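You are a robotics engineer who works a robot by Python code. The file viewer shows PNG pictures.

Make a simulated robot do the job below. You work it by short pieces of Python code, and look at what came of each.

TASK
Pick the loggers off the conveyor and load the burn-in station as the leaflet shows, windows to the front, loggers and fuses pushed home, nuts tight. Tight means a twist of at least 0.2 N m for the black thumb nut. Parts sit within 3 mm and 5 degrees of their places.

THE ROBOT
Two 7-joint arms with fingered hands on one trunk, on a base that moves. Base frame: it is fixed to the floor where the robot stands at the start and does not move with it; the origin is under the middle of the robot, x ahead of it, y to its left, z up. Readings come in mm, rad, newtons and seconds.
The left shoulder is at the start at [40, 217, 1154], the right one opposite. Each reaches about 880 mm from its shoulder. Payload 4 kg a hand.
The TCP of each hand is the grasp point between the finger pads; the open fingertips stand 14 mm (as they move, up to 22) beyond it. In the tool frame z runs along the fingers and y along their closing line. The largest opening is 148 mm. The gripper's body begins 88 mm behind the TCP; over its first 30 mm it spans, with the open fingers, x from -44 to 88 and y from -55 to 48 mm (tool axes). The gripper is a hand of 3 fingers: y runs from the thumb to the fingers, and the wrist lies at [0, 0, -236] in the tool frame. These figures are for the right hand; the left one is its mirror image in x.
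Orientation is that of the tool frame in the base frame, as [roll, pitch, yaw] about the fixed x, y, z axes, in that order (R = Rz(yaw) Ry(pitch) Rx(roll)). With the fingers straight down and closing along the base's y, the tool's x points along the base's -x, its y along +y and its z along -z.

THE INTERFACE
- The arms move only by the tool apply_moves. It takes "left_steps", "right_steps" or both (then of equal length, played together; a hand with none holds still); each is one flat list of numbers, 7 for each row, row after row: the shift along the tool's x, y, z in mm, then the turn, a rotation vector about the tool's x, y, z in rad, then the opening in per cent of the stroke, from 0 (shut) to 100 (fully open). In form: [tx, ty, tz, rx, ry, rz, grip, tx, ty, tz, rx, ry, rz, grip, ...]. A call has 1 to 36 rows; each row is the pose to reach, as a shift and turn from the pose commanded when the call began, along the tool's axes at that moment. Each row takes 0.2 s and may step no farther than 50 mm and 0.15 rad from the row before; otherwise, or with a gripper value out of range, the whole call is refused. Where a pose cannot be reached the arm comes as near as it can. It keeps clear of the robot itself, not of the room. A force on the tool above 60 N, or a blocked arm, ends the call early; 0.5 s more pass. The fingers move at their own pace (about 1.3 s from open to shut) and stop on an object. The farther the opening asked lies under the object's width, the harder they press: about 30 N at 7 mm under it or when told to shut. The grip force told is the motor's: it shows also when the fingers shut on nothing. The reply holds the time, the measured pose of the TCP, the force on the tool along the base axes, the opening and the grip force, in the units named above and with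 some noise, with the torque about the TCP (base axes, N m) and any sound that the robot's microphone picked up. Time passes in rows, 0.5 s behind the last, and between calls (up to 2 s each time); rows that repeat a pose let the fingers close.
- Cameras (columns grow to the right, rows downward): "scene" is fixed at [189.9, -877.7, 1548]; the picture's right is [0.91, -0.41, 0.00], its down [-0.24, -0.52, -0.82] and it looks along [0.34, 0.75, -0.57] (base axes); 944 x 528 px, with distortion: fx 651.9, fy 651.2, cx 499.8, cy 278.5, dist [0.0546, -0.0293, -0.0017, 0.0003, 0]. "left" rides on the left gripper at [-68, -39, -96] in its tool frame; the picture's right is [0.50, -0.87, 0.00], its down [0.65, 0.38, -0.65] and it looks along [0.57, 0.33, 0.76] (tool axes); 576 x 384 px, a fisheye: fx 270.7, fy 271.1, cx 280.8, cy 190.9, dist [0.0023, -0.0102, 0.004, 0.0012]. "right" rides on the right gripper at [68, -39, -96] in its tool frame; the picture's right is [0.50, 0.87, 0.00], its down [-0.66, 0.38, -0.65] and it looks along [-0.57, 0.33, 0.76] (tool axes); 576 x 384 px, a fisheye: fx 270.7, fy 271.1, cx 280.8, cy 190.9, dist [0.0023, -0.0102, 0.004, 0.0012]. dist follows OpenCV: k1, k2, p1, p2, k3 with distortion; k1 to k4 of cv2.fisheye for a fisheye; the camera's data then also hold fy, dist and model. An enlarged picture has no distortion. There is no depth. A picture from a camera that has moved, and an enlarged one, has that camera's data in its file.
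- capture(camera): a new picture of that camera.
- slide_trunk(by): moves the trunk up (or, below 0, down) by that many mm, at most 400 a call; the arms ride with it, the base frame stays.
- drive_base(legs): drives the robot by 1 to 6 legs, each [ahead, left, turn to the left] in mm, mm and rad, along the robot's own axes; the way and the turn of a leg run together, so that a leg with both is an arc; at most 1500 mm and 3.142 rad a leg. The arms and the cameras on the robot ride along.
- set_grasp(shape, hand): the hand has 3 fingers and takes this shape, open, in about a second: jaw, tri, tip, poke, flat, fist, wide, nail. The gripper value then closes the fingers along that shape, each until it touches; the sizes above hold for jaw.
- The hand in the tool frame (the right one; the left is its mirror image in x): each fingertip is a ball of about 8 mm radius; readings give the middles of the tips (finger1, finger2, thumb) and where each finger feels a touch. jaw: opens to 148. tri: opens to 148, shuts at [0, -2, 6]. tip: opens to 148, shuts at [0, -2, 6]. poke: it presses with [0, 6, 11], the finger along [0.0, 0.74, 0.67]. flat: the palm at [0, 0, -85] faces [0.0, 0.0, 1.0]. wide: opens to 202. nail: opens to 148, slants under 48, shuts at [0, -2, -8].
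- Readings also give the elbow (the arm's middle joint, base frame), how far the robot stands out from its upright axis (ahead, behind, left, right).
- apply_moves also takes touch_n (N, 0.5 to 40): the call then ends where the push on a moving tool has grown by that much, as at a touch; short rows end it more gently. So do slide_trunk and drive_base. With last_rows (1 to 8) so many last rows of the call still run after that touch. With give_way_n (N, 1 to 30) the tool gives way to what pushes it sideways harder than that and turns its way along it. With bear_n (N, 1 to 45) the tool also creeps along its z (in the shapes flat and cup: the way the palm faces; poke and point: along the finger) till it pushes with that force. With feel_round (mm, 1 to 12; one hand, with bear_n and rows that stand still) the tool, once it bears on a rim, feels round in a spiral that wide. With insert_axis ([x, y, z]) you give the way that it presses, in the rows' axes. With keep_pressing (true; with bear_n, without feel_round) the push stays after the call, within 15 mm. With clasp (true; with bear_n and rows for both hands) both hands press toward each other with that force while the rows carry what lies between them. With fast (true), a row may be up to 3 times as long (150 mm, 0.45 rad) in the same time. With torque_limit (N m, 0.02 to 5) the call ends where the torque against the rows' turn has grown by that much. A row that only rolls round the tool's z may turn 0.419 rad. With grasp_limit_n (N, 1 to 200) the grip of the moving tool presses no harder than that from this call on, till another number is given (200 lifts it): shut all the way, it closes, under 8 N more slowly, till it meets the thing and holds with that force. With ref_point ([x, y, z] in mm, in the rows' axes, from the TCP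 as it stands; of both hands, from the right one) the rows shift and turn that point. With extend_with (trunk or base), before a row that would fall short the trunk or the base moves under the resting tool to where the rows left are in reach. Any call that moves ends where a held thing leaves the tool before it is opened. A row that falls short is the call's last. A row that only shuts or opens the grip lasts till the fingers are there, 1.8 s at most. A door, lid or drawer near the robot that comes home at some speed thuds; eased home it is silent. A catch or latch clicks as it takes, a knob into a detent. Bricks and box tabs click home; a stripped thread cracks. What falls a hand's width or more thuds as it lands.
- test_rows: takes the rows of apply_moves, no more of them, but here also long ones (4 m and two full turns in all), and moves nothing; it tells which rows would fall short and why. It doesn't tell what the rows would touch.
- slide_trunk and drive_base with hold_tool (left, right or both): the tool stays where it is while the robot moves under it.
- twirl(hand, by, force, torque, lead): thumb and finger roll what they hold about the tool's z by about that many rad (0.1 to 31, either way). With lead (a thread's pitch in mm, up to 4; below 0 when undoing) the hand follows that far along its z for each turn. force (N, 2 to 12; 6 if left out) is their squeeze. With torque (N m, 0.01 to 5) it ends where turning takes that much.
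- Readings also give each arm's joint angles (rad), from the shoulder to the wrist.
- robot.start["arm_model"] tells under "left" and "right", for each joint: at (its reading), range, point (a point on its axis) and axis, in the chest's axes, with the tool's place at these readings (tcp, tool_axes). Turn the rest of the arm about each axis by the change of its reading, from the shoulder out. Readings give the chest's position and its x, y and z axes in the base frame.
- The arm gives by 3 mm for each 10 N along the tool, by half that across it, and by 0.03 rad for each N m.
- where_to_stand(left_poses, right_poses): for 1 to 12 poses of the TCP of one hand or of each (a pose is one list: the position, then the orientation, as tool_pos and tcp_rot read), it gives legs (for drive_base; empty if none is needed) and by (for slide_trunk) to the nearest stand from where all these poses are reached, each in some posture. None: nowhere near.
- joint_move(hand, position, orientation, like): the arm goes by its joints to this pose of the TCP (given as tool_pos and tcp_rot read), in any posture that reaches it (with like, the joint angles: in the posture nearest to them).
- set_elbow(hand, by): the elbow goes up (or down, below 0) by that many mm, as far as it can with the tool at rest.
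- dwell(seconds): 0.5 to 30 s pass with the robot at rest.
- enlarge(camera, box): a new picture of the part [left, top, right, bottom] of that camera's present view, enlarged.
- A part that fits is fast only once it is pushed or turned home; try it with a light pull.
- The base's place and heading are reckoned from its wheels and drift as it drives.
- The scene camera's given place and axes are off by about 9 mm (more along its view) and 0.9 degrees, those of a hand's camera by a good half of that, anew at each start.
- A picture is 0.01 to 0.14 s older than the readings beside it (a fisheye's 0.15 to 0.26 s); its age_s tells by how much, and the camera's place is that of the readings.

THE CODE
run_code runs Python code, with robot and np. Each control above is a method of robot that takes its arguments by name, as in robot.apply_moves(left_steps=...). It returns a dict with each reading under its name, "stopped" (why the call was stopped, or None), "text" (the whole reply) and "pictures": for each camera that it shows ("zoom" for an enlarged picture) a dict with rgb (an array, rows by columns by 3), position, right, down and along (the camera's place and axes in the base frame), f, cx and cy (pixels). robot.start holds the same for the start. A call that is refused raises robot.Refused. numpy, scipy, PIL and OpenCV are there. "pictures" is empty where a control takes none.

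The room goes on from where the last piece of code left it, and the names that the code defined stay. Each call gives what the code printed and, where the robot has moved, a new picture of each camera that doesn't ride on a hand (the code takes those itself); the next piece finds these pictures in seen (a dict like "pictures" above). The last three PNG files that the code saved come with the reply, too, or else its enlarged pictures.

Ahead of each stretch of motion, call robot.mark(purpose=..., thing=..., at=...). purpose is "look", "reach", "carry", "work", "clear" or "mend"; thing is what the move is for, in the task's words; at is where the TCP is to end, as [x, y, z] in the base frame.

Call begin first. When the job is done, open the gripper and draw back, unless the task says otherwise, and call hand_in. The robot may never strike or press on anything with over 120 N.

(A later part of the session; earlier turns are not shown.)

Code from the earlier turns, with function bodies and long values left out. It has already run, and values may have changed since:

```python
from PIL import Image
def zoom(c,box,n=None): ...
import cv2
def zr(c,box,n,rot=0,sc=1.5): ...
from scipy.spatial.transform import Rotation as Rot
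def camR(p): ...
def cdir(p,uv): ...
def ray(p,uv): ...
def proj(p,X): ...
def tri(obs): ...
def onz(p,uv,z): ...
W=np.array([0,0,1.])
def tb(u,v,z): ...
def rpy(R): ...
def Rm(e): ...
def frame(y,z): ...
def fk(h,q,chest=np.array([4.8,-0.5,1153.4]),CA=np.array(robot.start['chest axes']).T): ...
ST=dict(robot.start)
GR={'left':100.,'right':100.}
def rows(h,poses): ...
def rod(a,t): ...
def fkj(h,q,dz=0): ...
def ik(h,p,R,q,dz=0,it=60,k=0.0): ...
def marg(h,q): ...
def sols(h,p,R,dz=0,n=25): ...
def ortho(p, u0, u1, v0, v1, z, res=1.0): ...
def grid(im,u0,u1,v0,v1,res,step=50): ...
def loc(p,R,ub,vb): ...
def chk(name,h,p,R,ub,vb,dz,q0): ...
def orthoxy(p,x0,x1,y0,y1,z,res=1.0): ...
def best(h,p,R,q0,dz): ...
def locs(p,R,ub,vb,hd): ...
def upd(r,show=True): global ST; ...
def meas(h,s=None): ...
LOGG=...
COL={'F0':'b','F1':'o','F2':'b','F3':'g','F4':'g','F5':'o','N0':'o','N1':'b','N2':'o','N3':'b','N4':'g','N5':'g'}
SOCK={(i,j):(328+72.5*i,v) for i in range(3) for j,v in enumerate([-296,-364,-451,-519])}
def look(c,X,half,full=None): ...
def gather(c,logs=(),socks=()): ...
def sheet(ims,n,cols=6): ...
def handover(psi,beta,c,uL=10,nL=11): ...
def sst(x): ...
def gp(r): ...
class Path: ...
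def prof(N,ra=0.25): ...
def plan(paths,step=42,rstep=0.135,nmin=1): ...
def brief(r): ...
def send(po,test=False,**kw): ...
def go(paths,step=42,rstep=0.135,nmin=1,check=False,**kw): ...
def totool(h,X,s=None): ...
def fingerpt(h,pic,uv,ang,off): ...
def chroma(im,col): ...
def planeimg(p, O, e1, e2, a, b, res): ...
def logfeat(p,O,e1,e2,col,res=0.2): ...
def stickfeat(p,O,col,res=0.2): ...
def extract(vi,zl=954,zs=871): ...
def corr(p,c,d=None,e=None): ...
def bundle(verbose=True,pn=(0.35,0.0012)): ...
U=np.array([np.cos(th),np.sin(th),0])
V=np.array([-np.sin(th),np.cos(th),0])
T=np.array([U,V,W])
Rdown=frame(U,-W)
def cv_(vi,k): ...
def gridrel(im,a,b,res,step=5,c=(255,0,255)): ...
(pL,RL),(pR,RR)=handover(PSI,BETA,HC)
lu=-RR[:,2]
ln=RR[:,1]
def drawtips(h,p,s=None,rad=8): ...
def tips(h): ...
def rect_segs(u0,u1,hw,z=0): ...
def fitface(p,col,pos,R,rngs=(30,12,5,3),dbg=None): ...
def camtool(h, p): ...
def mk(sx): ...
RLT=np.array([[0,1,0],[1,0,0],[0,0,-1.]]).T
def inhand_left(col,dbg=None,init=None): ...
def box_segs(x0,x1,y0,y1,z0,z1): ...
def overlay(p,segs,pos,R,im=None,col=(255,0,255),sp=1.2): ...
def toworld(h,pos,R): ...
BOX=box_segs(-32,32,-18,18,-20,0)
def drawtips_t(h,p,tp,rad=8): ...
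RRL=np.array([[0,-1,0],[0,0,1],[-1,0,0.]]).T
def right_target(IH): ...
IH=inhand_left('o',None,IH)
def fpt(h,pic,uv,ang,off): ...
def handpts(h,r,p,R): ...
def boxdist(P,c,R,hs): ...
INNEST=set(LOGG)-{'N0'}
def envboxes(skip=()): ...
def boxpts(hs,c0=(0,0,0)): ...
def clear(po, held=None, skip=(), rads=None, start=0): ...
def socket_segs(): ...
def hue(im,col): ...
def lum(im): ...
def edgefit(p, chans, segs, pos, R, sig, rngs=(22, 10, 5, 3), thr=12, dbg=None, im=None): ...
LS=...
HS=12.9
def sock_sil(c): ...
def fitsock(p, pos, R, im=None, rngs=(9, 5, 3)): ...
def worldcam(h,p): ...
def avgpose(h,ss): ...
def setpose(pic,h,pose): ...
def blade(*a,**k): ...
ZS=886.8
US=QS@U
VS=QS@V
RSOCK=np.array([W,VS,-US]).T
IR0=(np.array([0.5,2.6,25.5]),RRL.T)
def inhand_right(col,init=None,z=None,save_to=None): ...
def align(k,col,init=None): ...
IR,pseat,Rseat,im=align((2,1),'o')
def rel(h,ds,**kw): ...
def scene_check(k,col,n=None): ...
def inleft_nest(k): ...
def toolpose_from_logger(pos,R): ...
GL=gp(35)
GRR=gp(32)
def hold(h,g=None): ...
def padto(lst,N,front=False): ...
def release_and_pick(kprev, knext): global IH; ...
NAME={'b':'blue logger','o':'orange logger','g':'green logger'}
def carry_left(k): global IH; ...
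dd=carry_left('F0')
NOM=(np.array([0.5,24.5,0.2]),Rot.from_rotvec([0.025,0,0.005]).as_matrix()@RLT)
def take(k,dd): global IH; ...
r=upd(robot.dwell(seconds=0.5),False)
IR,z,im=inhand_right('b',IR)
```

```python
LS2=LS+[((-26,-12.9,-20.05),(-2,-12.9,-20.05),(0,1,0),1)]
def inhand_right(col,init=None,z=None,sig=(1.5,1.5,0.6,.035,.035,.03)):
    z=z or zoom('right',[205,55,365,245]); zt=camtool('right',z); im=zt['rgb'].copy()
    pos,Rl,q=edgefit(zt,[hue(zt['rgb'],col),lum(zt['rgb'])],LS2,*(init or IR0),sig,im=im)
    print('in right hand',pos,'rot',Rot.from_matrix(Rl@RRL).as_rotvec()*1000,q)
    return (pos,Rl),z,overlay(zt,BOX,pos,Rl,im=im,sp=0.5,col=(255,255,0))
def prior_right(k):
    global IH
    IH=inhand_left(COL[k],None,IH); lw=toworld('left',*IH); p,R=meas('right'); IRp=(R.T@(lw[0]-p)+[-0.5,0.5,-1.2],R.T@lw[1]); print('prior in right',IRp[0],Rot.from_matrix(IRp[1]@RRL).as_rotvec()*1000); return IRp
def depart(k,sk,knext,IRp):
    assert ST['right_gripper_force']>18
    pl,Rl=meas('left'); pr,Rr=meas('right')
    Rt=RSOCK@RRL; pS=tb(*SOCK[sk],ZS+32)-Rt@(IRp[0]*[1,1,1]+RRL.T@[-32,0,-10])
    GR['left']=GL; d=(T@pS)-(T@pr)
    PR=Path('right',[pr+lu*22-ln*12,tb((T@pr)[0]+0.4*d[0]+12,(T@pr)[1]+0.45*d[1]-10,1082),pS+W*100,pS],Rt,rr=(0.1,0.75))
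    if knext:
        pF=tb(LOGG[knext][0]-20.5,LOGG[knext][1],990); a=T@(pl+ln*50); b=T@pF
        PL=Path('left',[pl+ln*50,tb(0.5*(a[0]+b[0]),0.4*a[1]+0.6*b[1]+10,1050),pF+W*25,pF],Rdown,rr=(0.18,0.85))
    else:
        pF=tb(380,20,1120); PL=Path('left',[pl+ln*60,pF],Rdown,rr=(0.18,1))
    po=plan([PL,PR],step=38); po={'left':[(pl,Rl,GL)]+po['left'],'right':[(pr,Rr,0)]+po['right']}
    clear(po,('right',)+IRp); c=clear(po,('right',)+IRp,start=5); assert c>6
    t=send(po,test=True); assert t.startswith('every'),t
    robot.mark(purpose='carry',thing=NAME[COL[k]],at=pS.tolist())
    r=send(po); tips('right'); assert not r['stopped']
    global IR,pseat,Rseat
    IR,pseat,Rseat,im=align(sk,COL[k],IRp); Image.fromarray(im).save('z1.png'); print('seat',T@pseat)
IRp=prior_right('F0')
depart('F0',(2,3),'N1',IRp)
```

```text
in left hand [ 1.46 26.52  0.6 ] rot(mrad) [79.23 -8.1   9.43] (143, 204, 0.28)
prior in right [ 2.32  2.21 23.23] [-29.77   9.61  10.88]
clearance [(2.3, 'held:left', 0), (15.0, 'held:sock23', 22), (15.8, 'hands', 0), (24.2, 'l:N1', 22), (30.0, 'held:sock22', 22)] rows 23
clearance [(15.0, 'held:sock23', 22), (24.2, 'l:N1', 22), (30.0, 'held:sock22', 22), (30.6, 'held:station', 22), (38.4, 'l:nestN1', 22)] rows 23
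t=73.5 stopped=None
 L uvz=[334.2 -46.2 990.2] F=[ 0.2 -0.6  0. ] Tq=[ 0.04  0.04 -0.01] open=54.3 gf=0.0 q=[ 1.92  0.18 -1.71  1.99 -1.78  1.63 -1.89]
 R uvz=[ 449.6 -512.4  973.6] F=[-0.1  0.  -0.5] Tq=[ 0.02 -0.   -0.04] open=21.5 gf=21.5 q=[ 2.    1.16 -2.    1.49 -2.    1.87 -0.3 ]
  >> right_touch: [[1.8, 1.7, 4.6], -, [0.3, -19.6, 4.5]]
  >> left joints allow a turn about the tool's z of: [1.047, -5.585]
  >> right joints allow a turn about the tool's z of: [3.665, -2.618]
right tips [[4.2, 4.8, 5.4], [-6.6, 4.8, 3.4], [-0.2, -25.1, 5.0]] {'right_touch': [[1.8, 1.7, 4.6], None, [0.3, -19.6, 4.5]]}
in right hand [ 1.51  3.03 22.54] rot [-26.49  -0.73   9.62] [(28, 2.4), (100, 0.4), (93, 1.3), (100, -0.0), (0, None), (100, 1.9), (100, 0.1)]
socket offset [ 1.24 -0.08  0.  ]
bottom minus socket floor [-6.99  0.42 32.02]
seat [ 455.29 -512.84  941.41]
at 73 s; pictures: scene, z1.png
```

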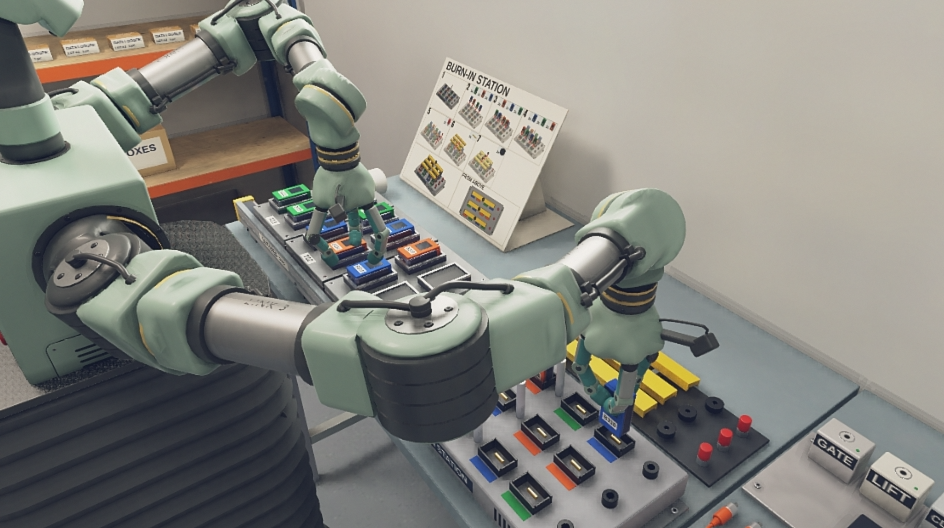

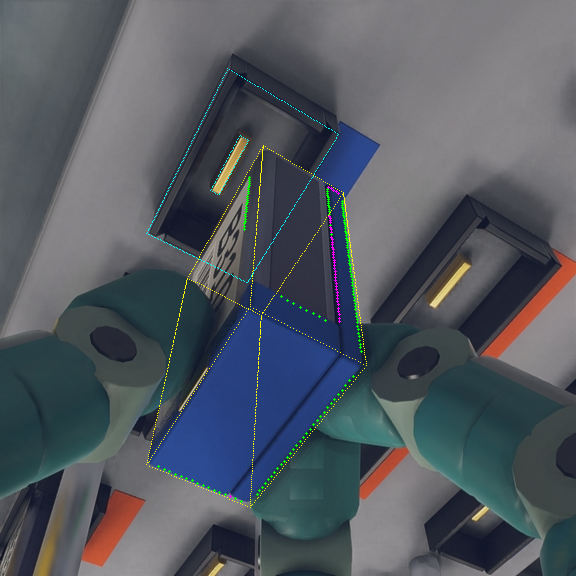

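```python
def insert(k,sk):
    col=COL[k]
    robot.mark(purpose='carry',thing=NAME[col],at=(pseat+W*5).tolist())
    r=send({'right':[(pseat+W*h_,Rseat,0) for h_ in(26,21,17,14,11,8,5)]},touch_n=5)
    d=(meas('right')[0]-pseat)@T.T; print('over seat',d)
    if d[2]>8: print('NOT IN'); return False
    robot.mark(purpose='work',thing=NAME[col],at=pseat.tolist())
    r=rel('right',[(-W*h_*(d[2]+8)/13,0) for h_ in(2.5,5,7.5,10,12,13)],touch_n=24)
    if 'snap' not in r['text']: print('NO SNAP'); return False
    F=r['right_ft_force'][2]; up=0.52*F+1.3
    r=rel('right',[(W*up*0.6,0),(W*up,0),(W*up,0)]); print('over seat',(meas('right')[0]-pseat)@T.T)
    if 'pop' in r['text']: print('POPPED'); return False
    return True
ok=insert('F0',(2,3)); scene_check((2,3),'b','z1.png')
```

```text
t=75.5 stopped=None
 L uvz=[334.  -46.2 990.4] F=[ 1.4 -0.5 -0.4] Tq=[0.   0.01 0.02] open=54.3 gf=0.0 q=[ 1.92  0.18 -1.71  1.99 -1.78  1.63 -1.89]
 R uvz=[ 455.6 -513.   947.6] F=[-2.6  0.1 -0.2] Tq=[-0.01  0.1   0.02] open=21.5 gf=21.5 q=[ 1.92  1.17 -1.98  1.49 -1.99  1.78 -0.26]
  >> right_touch: [-, -, [0.1, -19.3, 5.7]]
  >> right joints allow a turn about the tool's z of: [3.316, -2.793]
over seat [ 0.35 -0.14  6.19]
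t=77.0 stopped=None
 L uvz=[332.7 -45.1 991.3] F=[-0.1  0.5 -0.4] Tq=[-0.01 -0.03  0.01] open=54.3 gf=0.0 q=[ 1.92  0.18 -1.72  1.98 -1.78  1.63 -1.89]
 R uvz=[ 456.5 -512.3  939.1] F=[-6.3 -0.8 14.5] Tq=[-0.03  0.12  0.01] open=21.6 gf=21.9 q=[ 1.9   1.17 -1.97  1.49 -1.99  1.75 -0.24]
  >> right_touch: [-, -, [-0.3, -19.6, 4.8]]
  >> right joints allow a turn about the tool's z of: [3.316, -2.793]
  >> heard: snap
t=77.6 stopped=None
 L uvz=[334.6 -46.7 989.6] F=[-0.1 -0.7  0.1] Tq=[-0.03  0.01  0.05] open=54.3 gf=0.1 q=[ 1.92  0.18 -1.71  1.98 -1.78  1.63 -1.89]
 R uvz=[ 455.1 -512.6  939.8] F=[-4.9 -1.6 -0.6] Tq=[0.   0.06 0.03] open=21.7 gf=21.7 q=[ 1.9   1.17 -1.97  1.5  -1.99  1.77 -0.25]
  >> right_touch: [-, -, [-0.2, -18.9, 4.8]]
  >> right joints allow a turn about the tool's z of: [3.316, -2.793]
over seat [-0.18  0.28 -1.61]
scene: bottom over floor [-0.37 -0.01 -0.09] tilt [-0.37 11.32 -0.97] [100, 100, 100, 100, 59, 0]
at 78 s; pictures: scene, z1.png
```

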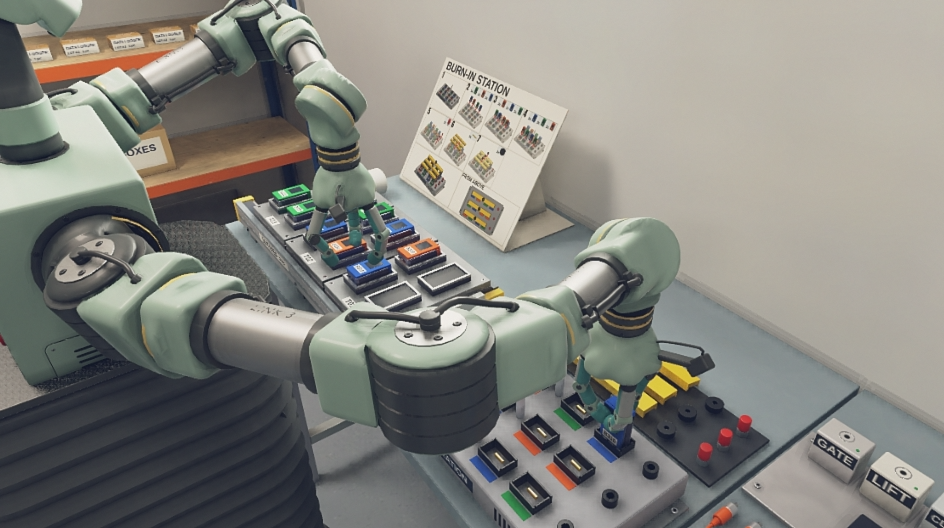

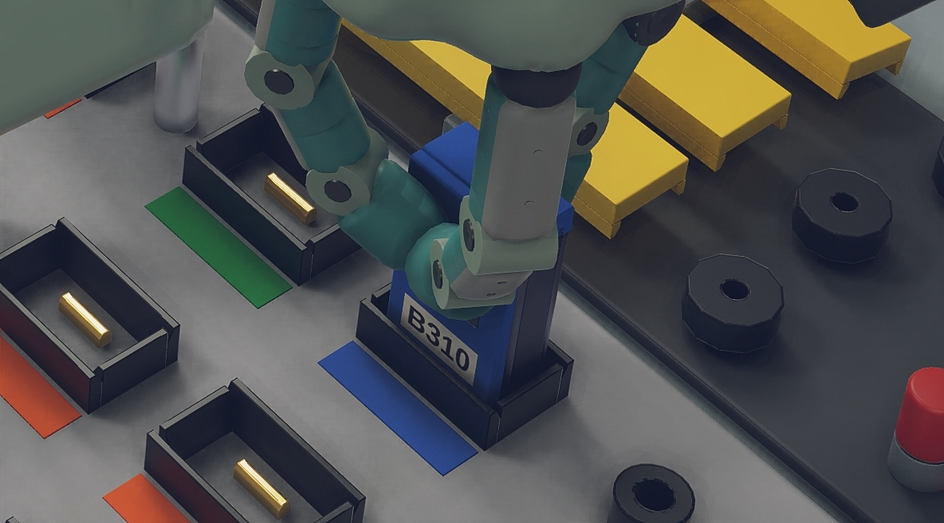

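```python
BIAS=-1.3*U
_align=align
def align(k,col,init=None):
    a,pt,Rt,im=_align(k,col,init); return a,pt+BIAS,Rt,im
r=release_and_pick((2,3),'N1')
scene_check((2,3),'b','z2.png')
assert all(t is not None for t in ST['left_touch'])
dd=carry_left('N1')
```

```text
N1 seen at [ 0.4 -1.1  0. ] yaw 5.5 (180, 204, 0.17)
clearance [(9.2, 'l:conv', 18), (14.2, 'l:nestN0', 18), (21.2, 'l:N2', 18), (23.1, 'l:nestN2', 18), (23.7, 'r:sock23', 0)] rows 19
t=85.9 stopped=None
 L uvz=[335.  -46.9 953.6] F=[1.1 0.4 0.5] Tq=[ 0.01  0.01 -0.01] open=29.2 gf=15.0 q=[ 1.86  0.17 -1.76  2.   -1.84  1.58 -1.84]
 R uvz=[ 437.6 -251.1 1107.2] F=[ 0.1 -0.9 -0.1] Tq=[-0.02 -0.01  0.04] open=50.6 gf=0.0 q=[ 1.85  0.78 -1.68  1.23 -1.47  2.33  0.65]
  >> left_touch: [[-17.8, 12.0, 4.9], [17.9, 13.3, 4.8], [0.9, -9.0, 5.1]]
  >> left joints allow a turn about the tool's z of: [1.047, -5.411]
  >> right joints allow a turn about the tool's z of: [2.443, -3.491]
left tips [[-23.5, 13.1, 5.4], [22.9, 11.8, 4.5], [-0.3, -14.8, 3.8]] {'left_touch': [[-17.8, 12.0, 4.9], [17.9, 13.3, 4.8], [0.9, -9.0, 5.1]]}
in left hand [-0.26 21.89  0.16] rot(mrad) [15.72 -6.13 -4.77] (204, 204, 0.25)
scene: bottom over floor [-0.14  0.2  -0.57] tilt [ 1.8  -0.57 -4.84] [100, 100, 100, 100, 75, 100]
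clearance [(3.8, 'held:conv', 0), (10.4, 'l:conv', 0), (22.0, 'l:nestN0', 0), (23.4, 'held:nestF1', 0), (27.5, 'l:N2', 0)] rows 16
t=89.7 stopped=None
 L uvz=[ 386.5 -187.6 1033.4] F=[ 0.7 -0.7 -1. ] Tq=[0.   0.02 0.01] open=28.6 gf=14.9 q=[ 1.94  0.1  -1.76  2.13 -2.49  1.18 -2.01]
 R uvz=[ 437.5 -251.1 1107.3] F=[-0.4 -0.8  0.7] Tq=[ 0.01 -0.05  0.01] open=50.6 gf=0.1 q=[ 1.85  0.78 -1.68  1.23 -1.47  2.33  0.65]
  >> left_touch: [[-17.4, 10.5, 4.8], [18.4, 11.6, 4.9], [-0.3, -6.9, 3.6]]
  >> left joints allow a turn about the tool's z of: [2.269, -5.76]
in left hand [-0.19 24.65  1.09] rot(mrad) [90.83 -7.42 -1.27] (204, 204, 0.31)
predicted in right [-1.36  3.49 85.21] [-79.42   5.14  20.08]
seen - predicted [-1.62  1.26 -0.78] [(1, 2.9), (64, 0.9), (81, 0.1), (86, -0.1), (87, -0.4)]
at 90 s; pictures: scene, z2.png, z1.png
```

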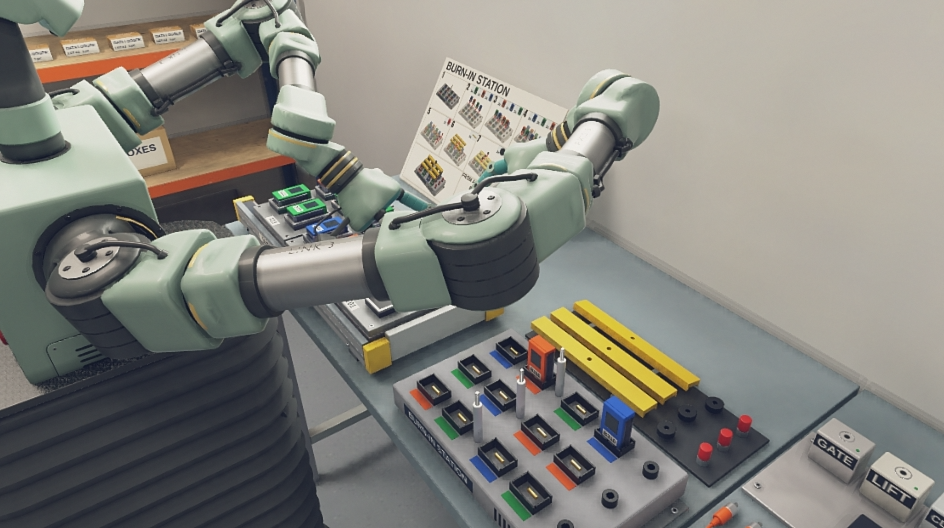

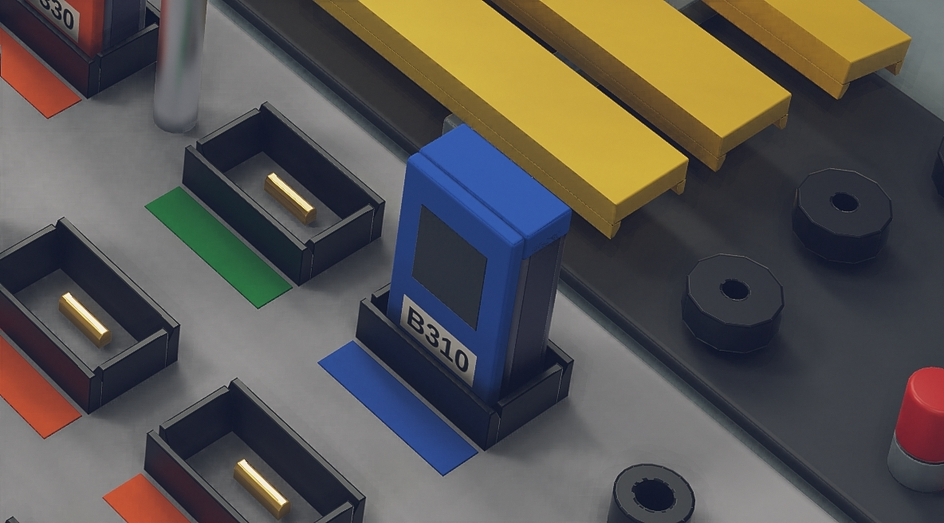

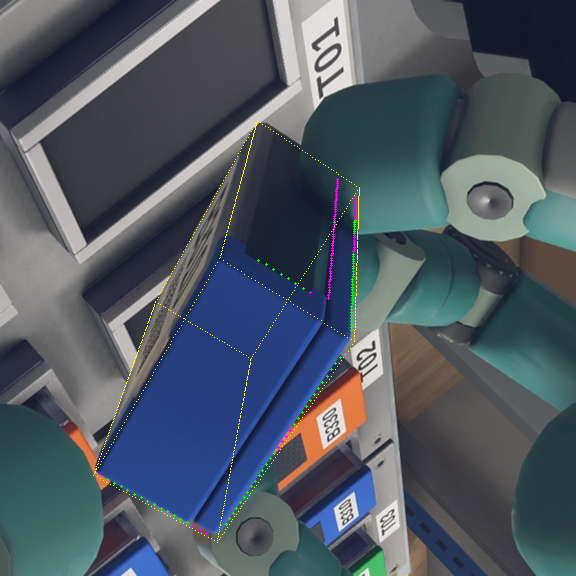

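```python
def take(k,dd):
    global IH
    mix=(0.9*IH[0]+0.1*NOM[0],Rot.from_matrix([IH[1],NOM[1]]).mean(weights=[.85,.15]).as_matrix())
    pg,Rg=toolpose_from_logger(*toworld('left',*mix)); pg=pg+Rg@(np.clip(dd,-2,2)*[0.5,0,0]+[1.7,-0.8,-1.0])
    pr_=plan([Path('right',[pg-Rg[:,2]*30,pg],Rg,rr=(0,0.7))],step=16)['right']
    robot.mark(purpose='reach',thing=NAME[COL[k]],at=pg.tolist())
    r=send({'right':pr_+[(pg,Rg,0)]*4}); tips('right'); assert not r['stopped']
    IRp=prior_right(k)
    IRn,z,im=inhand_right(COL[k],IRp); Image.fromarray(im).save('z1.png')
    return IRp
IRp=take('N1',dd)
```

```text
t=93.7 stopped=None
 L uvz=[ 387.3 -188.7 1034.2] F=[ 0.8 -0.9 -0.2] Tq=[0.04 0.   0.01] open=29.1 gf=15.2 q=[ 1.94  0.1  -1.76  2.13 -2.49  1.18 -2.01]
 R uvz=[ 409.8 -219.1 1065.9] F=[-0.4  1.4  0.6] Tq=[-0.02  0.05 -0.03] open=21.3 gf=21.9 q=[ 1.71  0.83 -1.58  1.43 -1.35  2.11  0.88]
  >> left_mean force: [0.34, -0.5, -0.51]
  >> left_touch: [[-18.1, 12.3, 5.7], [17.9, 11.2, 4.8], [-0.4, -6.2, 3.6]]
  >> right_mean force: [-0.45, 0.76, 0.34]
  >> right_touch: [-, -, [0.1, -20.4, 5.5]]
  >> right joints allow a turn about the tool's z of: [2.443, -3.84]
right tips [[4.7, 4.1, 5.1], [-5.5, 4.6, 4.9], [-0.2, -25.9, 4.8]] {'right_touch': [None, None, [0.1, -20.4, 5.5]]}
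in left hand [ 0.32 25.62  1.77] rot(mrad) [111.38  -5.61 -10.67] (135, 204, 0.24)
prior in right [-3.23  1.35 22.41] [-34.92   7.95  -2.32]
in right hand [-2.87  2.37 22.57] rot [-35.51  30.35 -10.61] [(25, 2.0), (50, 0.7), (93, -0.4), (100, 0.1), (0, None), (100, -0.1), (91, 0.0)]
at 94 s; pictures: scene, z1.png
```

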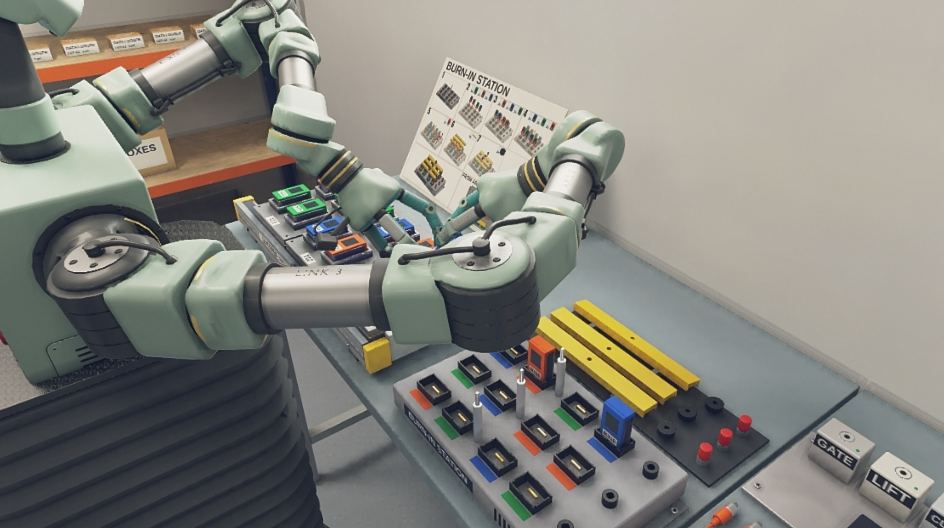

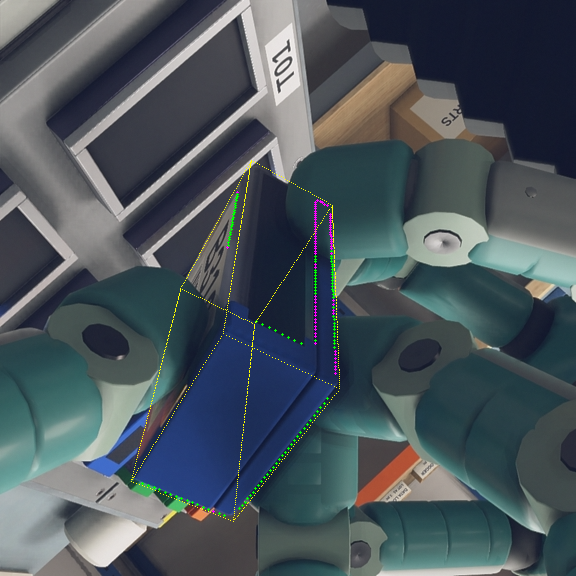

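```python
import inspect
def depart(k,sk,knext,IRp):
    assert ST['right_gripper_force']>18 and ST['right_touch'][2] is not None
    pl,Rl=meas('left'); pr,Rr=meas('right')
    Rg=Rot.from_rotvec([-0.025,0,0]).as_matrix()@RRL.T; Rt=RSOCK@Rg.T; pS=tb(*SOCK[sk],ZS+32)-Rt@(IRp[0]+Rg@[-32,0,-10])+U*1.5
    GR['left']=GL; d=(T@pS)-(T@pr)
    PR=Path('right',[pr+lu*22-ln*12,tb((T@pr)[0]+0.4*d[0]+12,(T@pr)[1]+0.45*d[1]-10,1082),pS+W*100,pS],Rt,rr=(0.1,0.75))
    if knext:
        pF=tb(LOGG[knext][0]-20.5,LOGG[knext][1],990); a=T@(pl+ln*50); b=T@pF
        PL=Path('left',[pl+ln*50,tb(0.5*(a[0]+b[0])+10,0.4*a[1]+0.6*b[1]+10,1050),pF+W*25,pF],Rdown,rr=(min(0.18,45/np.linalg.norm(pF-pl)),0.85))
    else:
        pF=tb(380,20,1120); PL=Path('left',[pl+ln*60,pF],Rdown,rr=(0.18,1))
    po=plan([PL,PR],step=38); po={'left':[(pl,Rl,GL)]+po['left'],'right':[(pr,Rr,0)]+po['right']}
    clear(po,('right',)+IRp); c=clear(po,('right',)+IRp,start=5); assert c>6
    t=send(po,test=True); assert t.startswith('every'),t
    robot.mark(purpose='carry',thing=NAME[COL[k]],at=pS.tolist())
    r=send(po); tips('right'); assert not r['stopped']
    global IR,pseat,Rseat
    IR,pseat,Rseat,im=align(sk,COL[k],IRp); Image.fromarray(im).save('z1.png'); print('seat',T@pseat)
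depart('N1',(2,0),'N4',IRp)
```

```text
clearance [(3.6, 'held:left', 0), (15.5, 'held:sock20', 23), (16.7, 'hands', 0), (24.2, 'l:N4', 23), (29.7, 'held:L21', 23)] rows 24
clearance [(15.5, 'held:sock20', 23), (24.2, 'l:N4', 23), (29.7, 'held:L21', 23), (29.8, 'held:sock21', 23), (31.1, 'held:station', 23)] rows 24
t=100.5 stopped=None
 L uvz=[331.4 204.3 988.5] F=[-0.7 -0.1  0.4] Tq=[ 0.03 -0.03  0.02] open=54.6 gf=0.2 q=[ 2.09  0.89 -1.97  2.29 -1.82  1.65 -2.34]
 R uvz=[ 455.  -300.7  973.1] F=[-0.1 -0.3 -0.5] Tq=[-0.03  0.01  0.01] open=20.9 gf=21.9 q=[ 1.84  0.9  -1.78  1.84 -2.    1.82  0.36]
  >> right_touch: [-, -, [-0.8, -21.7, 5.4]]
  >> left joints allow a turn about the tool's z of: [0.698, -5.934]
  >> right joints allow a turn about the tool's z of: [3.142, -3.316]
right tips [[4.7, 4.1, 5.1], [-5.5, 4.6, 4.9], [-0.2, -25.9, 4.8]] {'right_touch': [None, None, [-0.8, -21.7, 5.4]]}
in right hand [-3.37  2.07 22.09] rot [-42.01 -23.63  11.19] [(65, 1.2), (53, 0.3), (87, 0.3), (100, 0.2), (0, None), (100, 0.8), (100, 0.2)]
no blade seen
bottom minus socket floor [ 2.52  2.05 32.05]
seat [ 450.43 -301.13  941.04]
at 101 s; pictures: scene, z1.png
```

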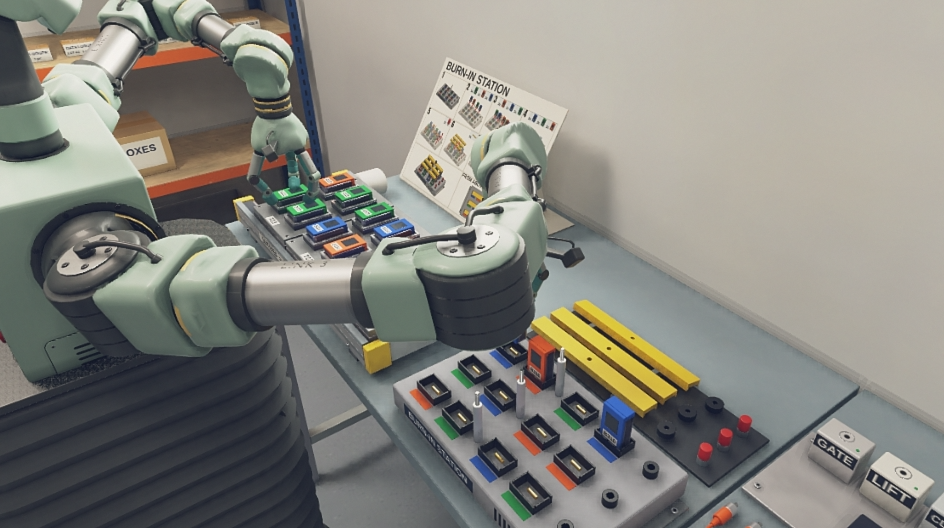

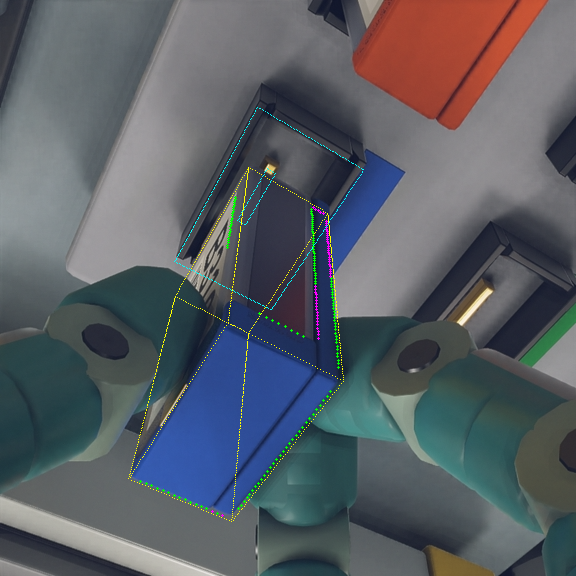

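```python
pseat=pseat+U*0.5-V*0.5
ok=insert('N1',(2,0)); print(ok)
if ok: IR2,z,im=inhand_right('b',IR); Image.fromarray(im).save('z1.png')
```

```text
t=102.9 stopped=stopped in row 7 (right hand): the force on the tool changed by as much as was asked; the commanded pose now lies on the row's line, as far along as the tool got
 L uvz=[331.3 203.9 988.2] F=[-0.9 -0.7  0.4] Tq=[ 0.    0.01 -0.04] open=54.6 gf=0.0 q=[ 2.09  0.89 -1.97  2.29 -1.82  1.65 -2.34]
 R uvz=[ 450.5 -301.6  951.3] F=[0.2 0.5 1.2] Tq=[-0.02 -0.01  0.01] open=20.9 gf=21.8 q=[ 1.8   0.9  -1.79  1.88 -2.06  1.79  0.4 ]
  >> right_touch: [-, -, [-0.8, -21.1, 5.0]]
  >> right joints allow a turn about the tool's z of: [3.142, -3.491]
  >> stopped in row 7 (right hand): the force on the tool changed by as much as was asked; the commanded pose now lies on the row's line, as far along as the tool got
over seat [-0.47  0.07 10.26]
NOT IN
False
at 103 s; pictures: scene
```

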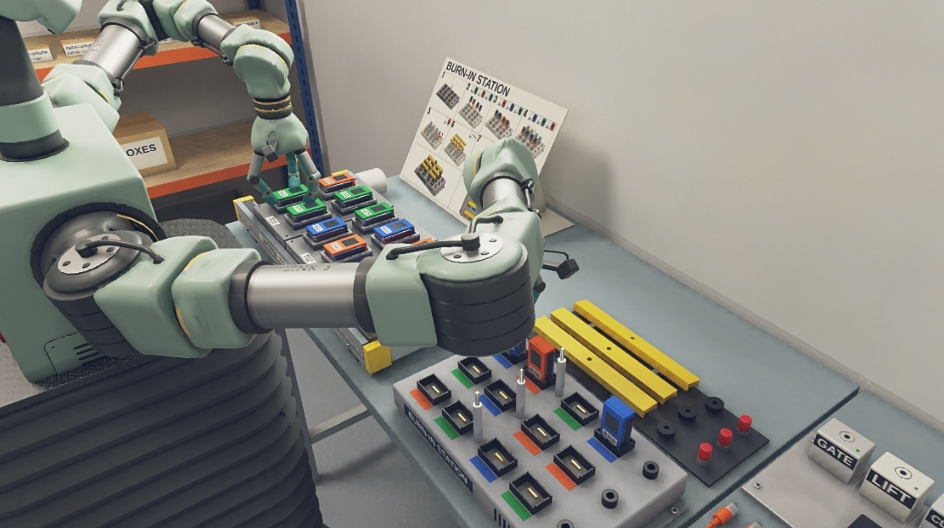

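```python
IR2,z,im=inhand_right('b',IR); zw=worldcam('right',z)
im=overlay(zw,rect_segs(-14.4,14.4,22.4,HS)+rect_segs(-10.4,10.4,18.4,HS-2.2),tb(*SOCK[(2,0)],ZS),np.array([US,VS,W]).T,im=im,col=(0,255,255),sp=0.6)
lw=toworld('right',*IR2); print('bottom',T@(lw[0]+lw[1]@[-32,0,-10])-[*SOCK[(2,0)],ZS])
Image.fromarray(im).save('z1.png'); zoom('right',[235,70,325,160],'z2.png'); scene_check((2,0),'b','z3.png')
```

```text
in right hand [-3.49  2.21 21.86] rot [-50.89  -9.45  17.78] [(73, 1.0), (35, 0.4), (81, 0.2), (100, 0.2), (0, None), (100, 0.6), (100, 0.1)]
bottom [-1.61 -1.07 10.41]
scene: bottom over floor [-0.37  0.09 -4.28] tilt [ 2.94  8.71 -2.83] [68, 0, 11, 0, 1, 0]
at 103 s; pictures: z1.png, z2.png, z3.png
```

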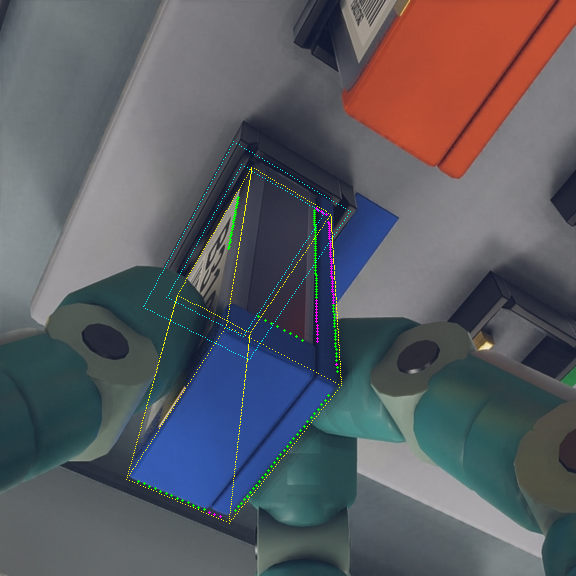

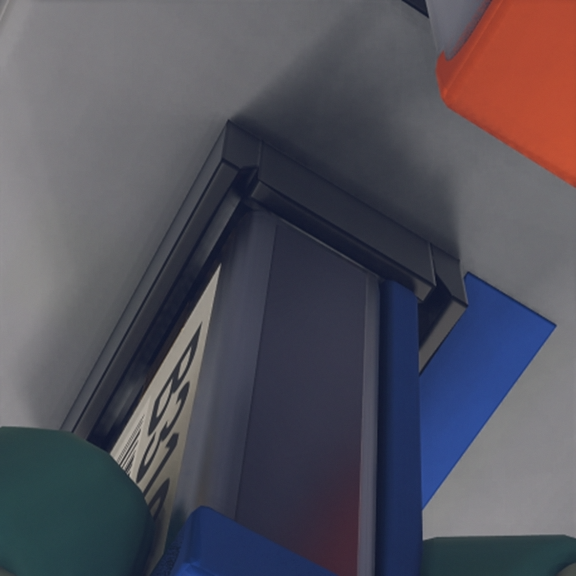

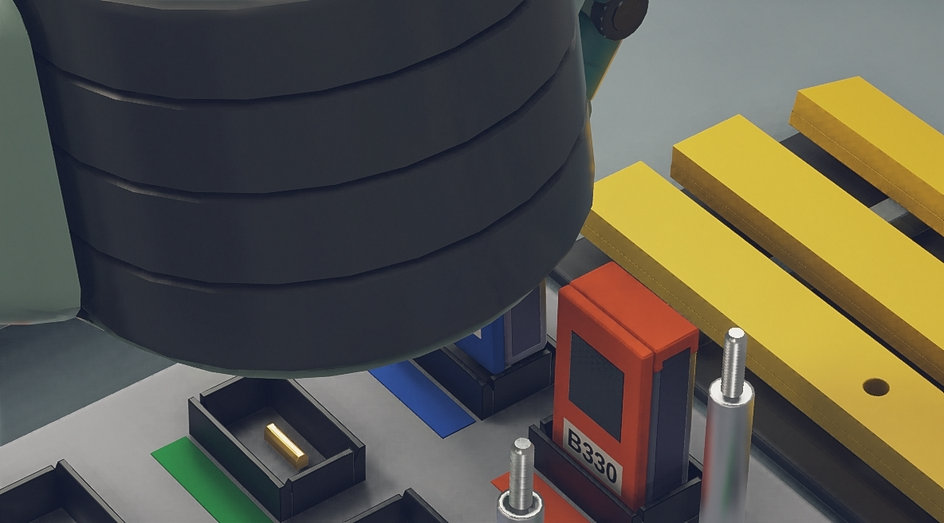

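```python
def insert(k,sk,hs=(26,21,17,14,11,8,5)):
    col=COL[k]
    robot.mark(purpose='carry',thing=NAME[col],at=(pseat+W*5).tolist())
    r=send({'right':[(pseat+W*h_,Rseat,0) for h_ in hs]},touch_n=8)
    d=(meas('right')[0]-pseat)@T.T; print('over seat',d)
    if d[2]>8: print('NOT IN'); return False
    robot.mark(purpose='work',thing=NAME[col],at=pseat.tolist())
    r=rel('right',[(-W*h_*(d[2]+8)/13,0) for h_ in(2.5,5,7.5,10,12,13)],touch_n=24)
    if 'snap' not in r['text']: print('NO SNAP'); return False
    F=r['right_ft_force'][2]; up=0.52*F+1.3
    r=rel('right',[(W*up*0.6,0),(W*up,0),(W*up,0)]); print('over seat',(meas('right')[0]-pseat)@T.T)
    if 'pop' in r['text']: print('POPPED'); return False
    return True
pseat=meas('right')[0]+U*1.4+V*0.3-W*10.3; Rseat=meas('right')[1]
ok=insert('N1',(2,0),(10,8,5)); print(ok)
if ok: IR2,z,im=inhand_right('b',IR2); Image.fromarray(im).save('z1.png')
```

```text
t=103.9 stopped=None
 L uvz=[330.  203.4 988.7] F=[0.4 0.  0.3] Tq=[ 0.02 -0.02  0.04] open=54.6 gf=0.2 q=[ 2.09  0.89 -1.97  2.29 -1.82  1.65 -2.34]
 R uvz=[ 450.9 -298.9  949.7] F=[-2.3  1.3  7.2] Tq=[-0.09 -0.03 -0.01] open=20.9 gf=22.8 q=[ 1.8   0.89 -1.79  1.88 -2.06  1.79  0.4 ]
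  >> right_touch: [-, -, [0.4, -21.2, 5.6]]
  >> right joints allow a turn about the tool's z of: [3.142, -3.491]
over seat [-0.94  2.36  8.7 ]
NOT IN
False
at 104 s; pictures: scene
```

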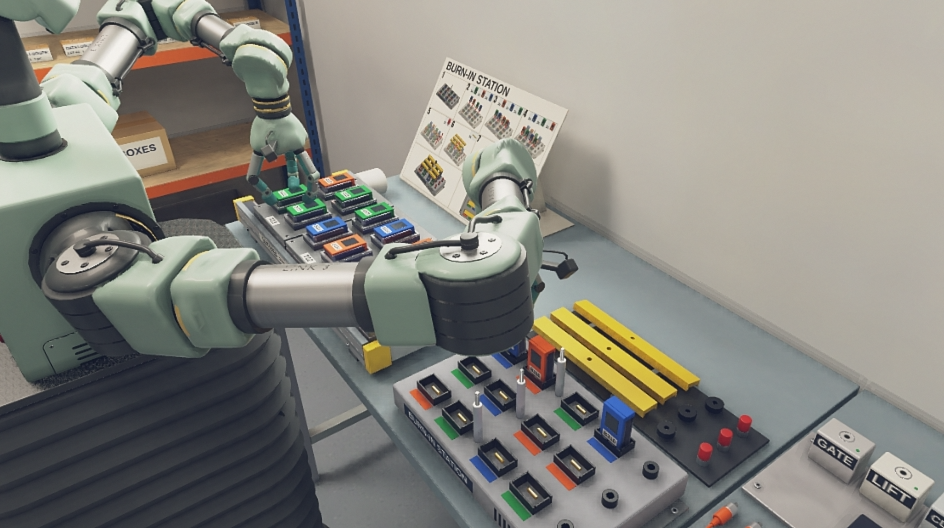

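```python
IR2,z,im=inhand_right('b',IR2); zw=worldcam('right',z)
im=overlay(zw,rect_segs(-14.4,14.4,22.4,HS)+rect_segs(-10.4,10.4,18.4,HS-2.2),tb(*SOCK[(2,0)],ZS),np.array([US,VS,W]).T,im=im,col=(0,255,255),sp=0.6)
lw=toworld('right',*IR2); print('bottom',T@(lw[0]+lw[1]@[-32,0,-10])-[*SOCK[(2,0)],ZS],'tilt',T@Rot.from_matrix(lw[1]@RSOCK.T).as_rotvec()*1000)
Image.fromarray(im).save('z1.png')
z=zoom('right',[245,75,315,145]); Image.fromarray(cv2.resize(np.clip(z['rgb']*1.8,0,255).astype(np.uint8),None,fx=1.5,fy=1.5)).save('z2.png')
z=zoom('scene',[485,335,540,372]); Image.fromarray(np.clip(z['rgb']*1.8,0,255).astype(np.uint8)).save('z3.png')
```

```text
in right hand [-3.17  2.25 21.67] rot [-54.63  19.39  22.38] [(69, 1.0), (37, 0.5), (81, 0.1), (100, 0.3), (0, None), (100, 0.5), (100, 0.0)]
bottom [-1.31  0.25  9.01] tilt [-49.03  10.09  -8.04]
at 104 s; pictures: z1.png, z2.png, z3.png
```

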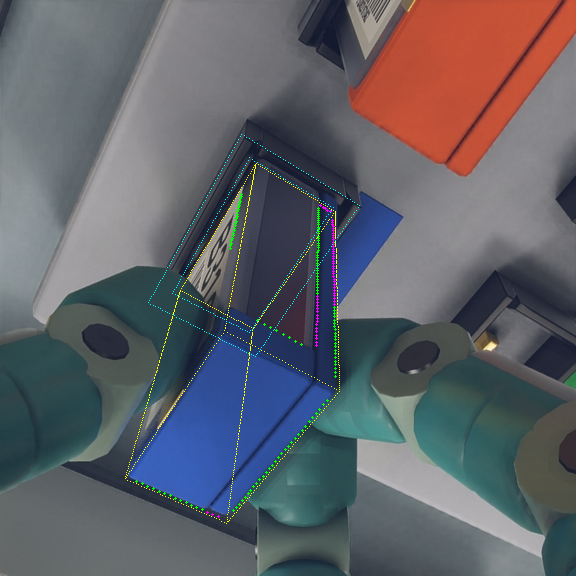

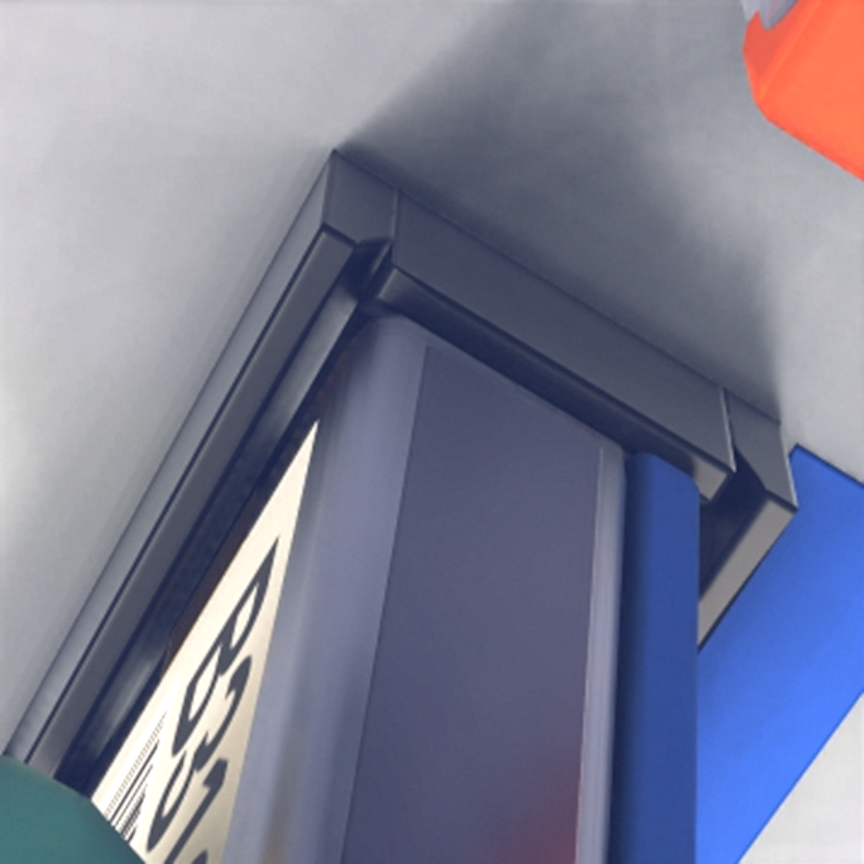

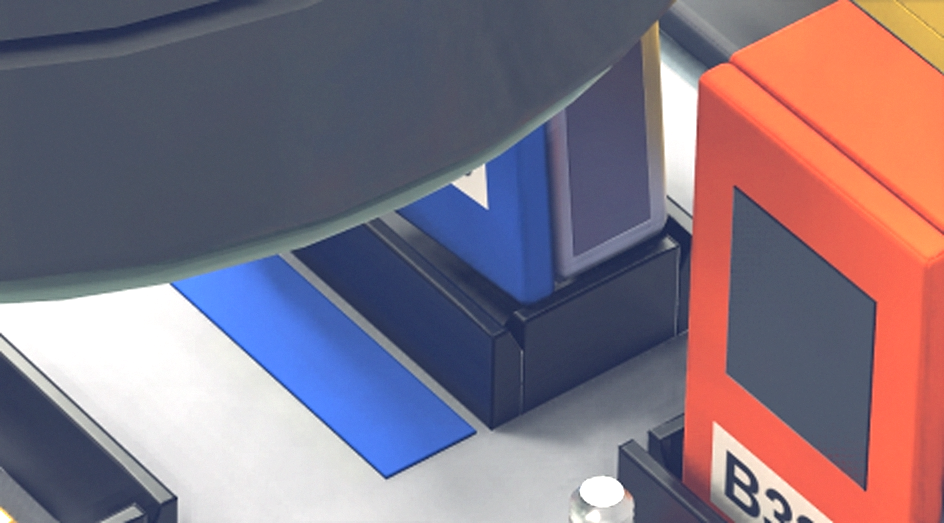

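```python
z=zoom('right',[245,75,315,145]); zw=worldcam('right',z); S_=np.array([*SOCK[(2,0)],ZS])
for nm,uv,h_,ex in[('back top',(322,226),HS,(14.4,-22.4)),('front top',(796,510),HS,(-14.4,-22.4)),('back bottom',(334,151),0,(14.4,-22.4)),('front bottom',(780,422),0,(-14.4,-22.4))]:
    print(nm,(T@onz(zw,np.array(uv)/1.5,ZS+h_)-S_)[:2]-ex)
for h_ in(9,10.5,12): print(h_,[(T@onz(zw,np.array(uv)/1.5,ZS+h_)-S_)[:2] for uv in[(430,330),(600,432),(690,470)]])
zs=corr(zoom('scene',[485,335,540,372]),'scene')
for nm,uv,h_,ex in[('front top',(494,336),HS,(-14.4,-22.4)),('front bottom',(492,428),0,(-14.4,-22.4))]: print('scene',nm,(T@onz(zs,uv,ZS+h_)-S_)[:2]-ex)
for h_ in(9,10.5,12): print('scene',h_,[(T@onz(zs,uv,ZS+h_)-S_)[:2] for uv in[(530,305),(580,277),(645,240),(450,248)]])
```

```text
back top [-0.82  0.38]
front top [-0.53  0.15]
back bottom [-0.86  0.43]
front bottom [-0.64  0.19]
9 [array([  5.74, -19.19]), array([ -4.74, -19.24]), array([ -9.97, -19.99])]
10.5 [array([  5.97, -19.65]), array([ -4.41, -19.69]), array([ -9.59, -20.44])]
12 [array([  6.21, -20.1 ]), array([ -4.07, -20.15]), array([ -9.2 , -20.89])]
scene front top [-0.13 -0.43]
scene front bottom [-0.1  -0.43]
scene 9 [array([ -5.73, -17.75]), array([  1.3 , -17.35]), array([ 10.57, -16.75]), array([-7.03, -5.5 ])]
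scene 10.5 [array([ -6.79, -19.08]), array([  0.21, -18.68]), array([  9.47, -18.08]), array([-8.09, -6.85])]
scene 12 [array([ -7.86, -20.4 ]), array([ -0.87, -20.01]), array([  8.36, -19.41]), array([-9.16, -8.21])]
at 104 s; pictures: 347_zoom.png, 348_zoom.png
```

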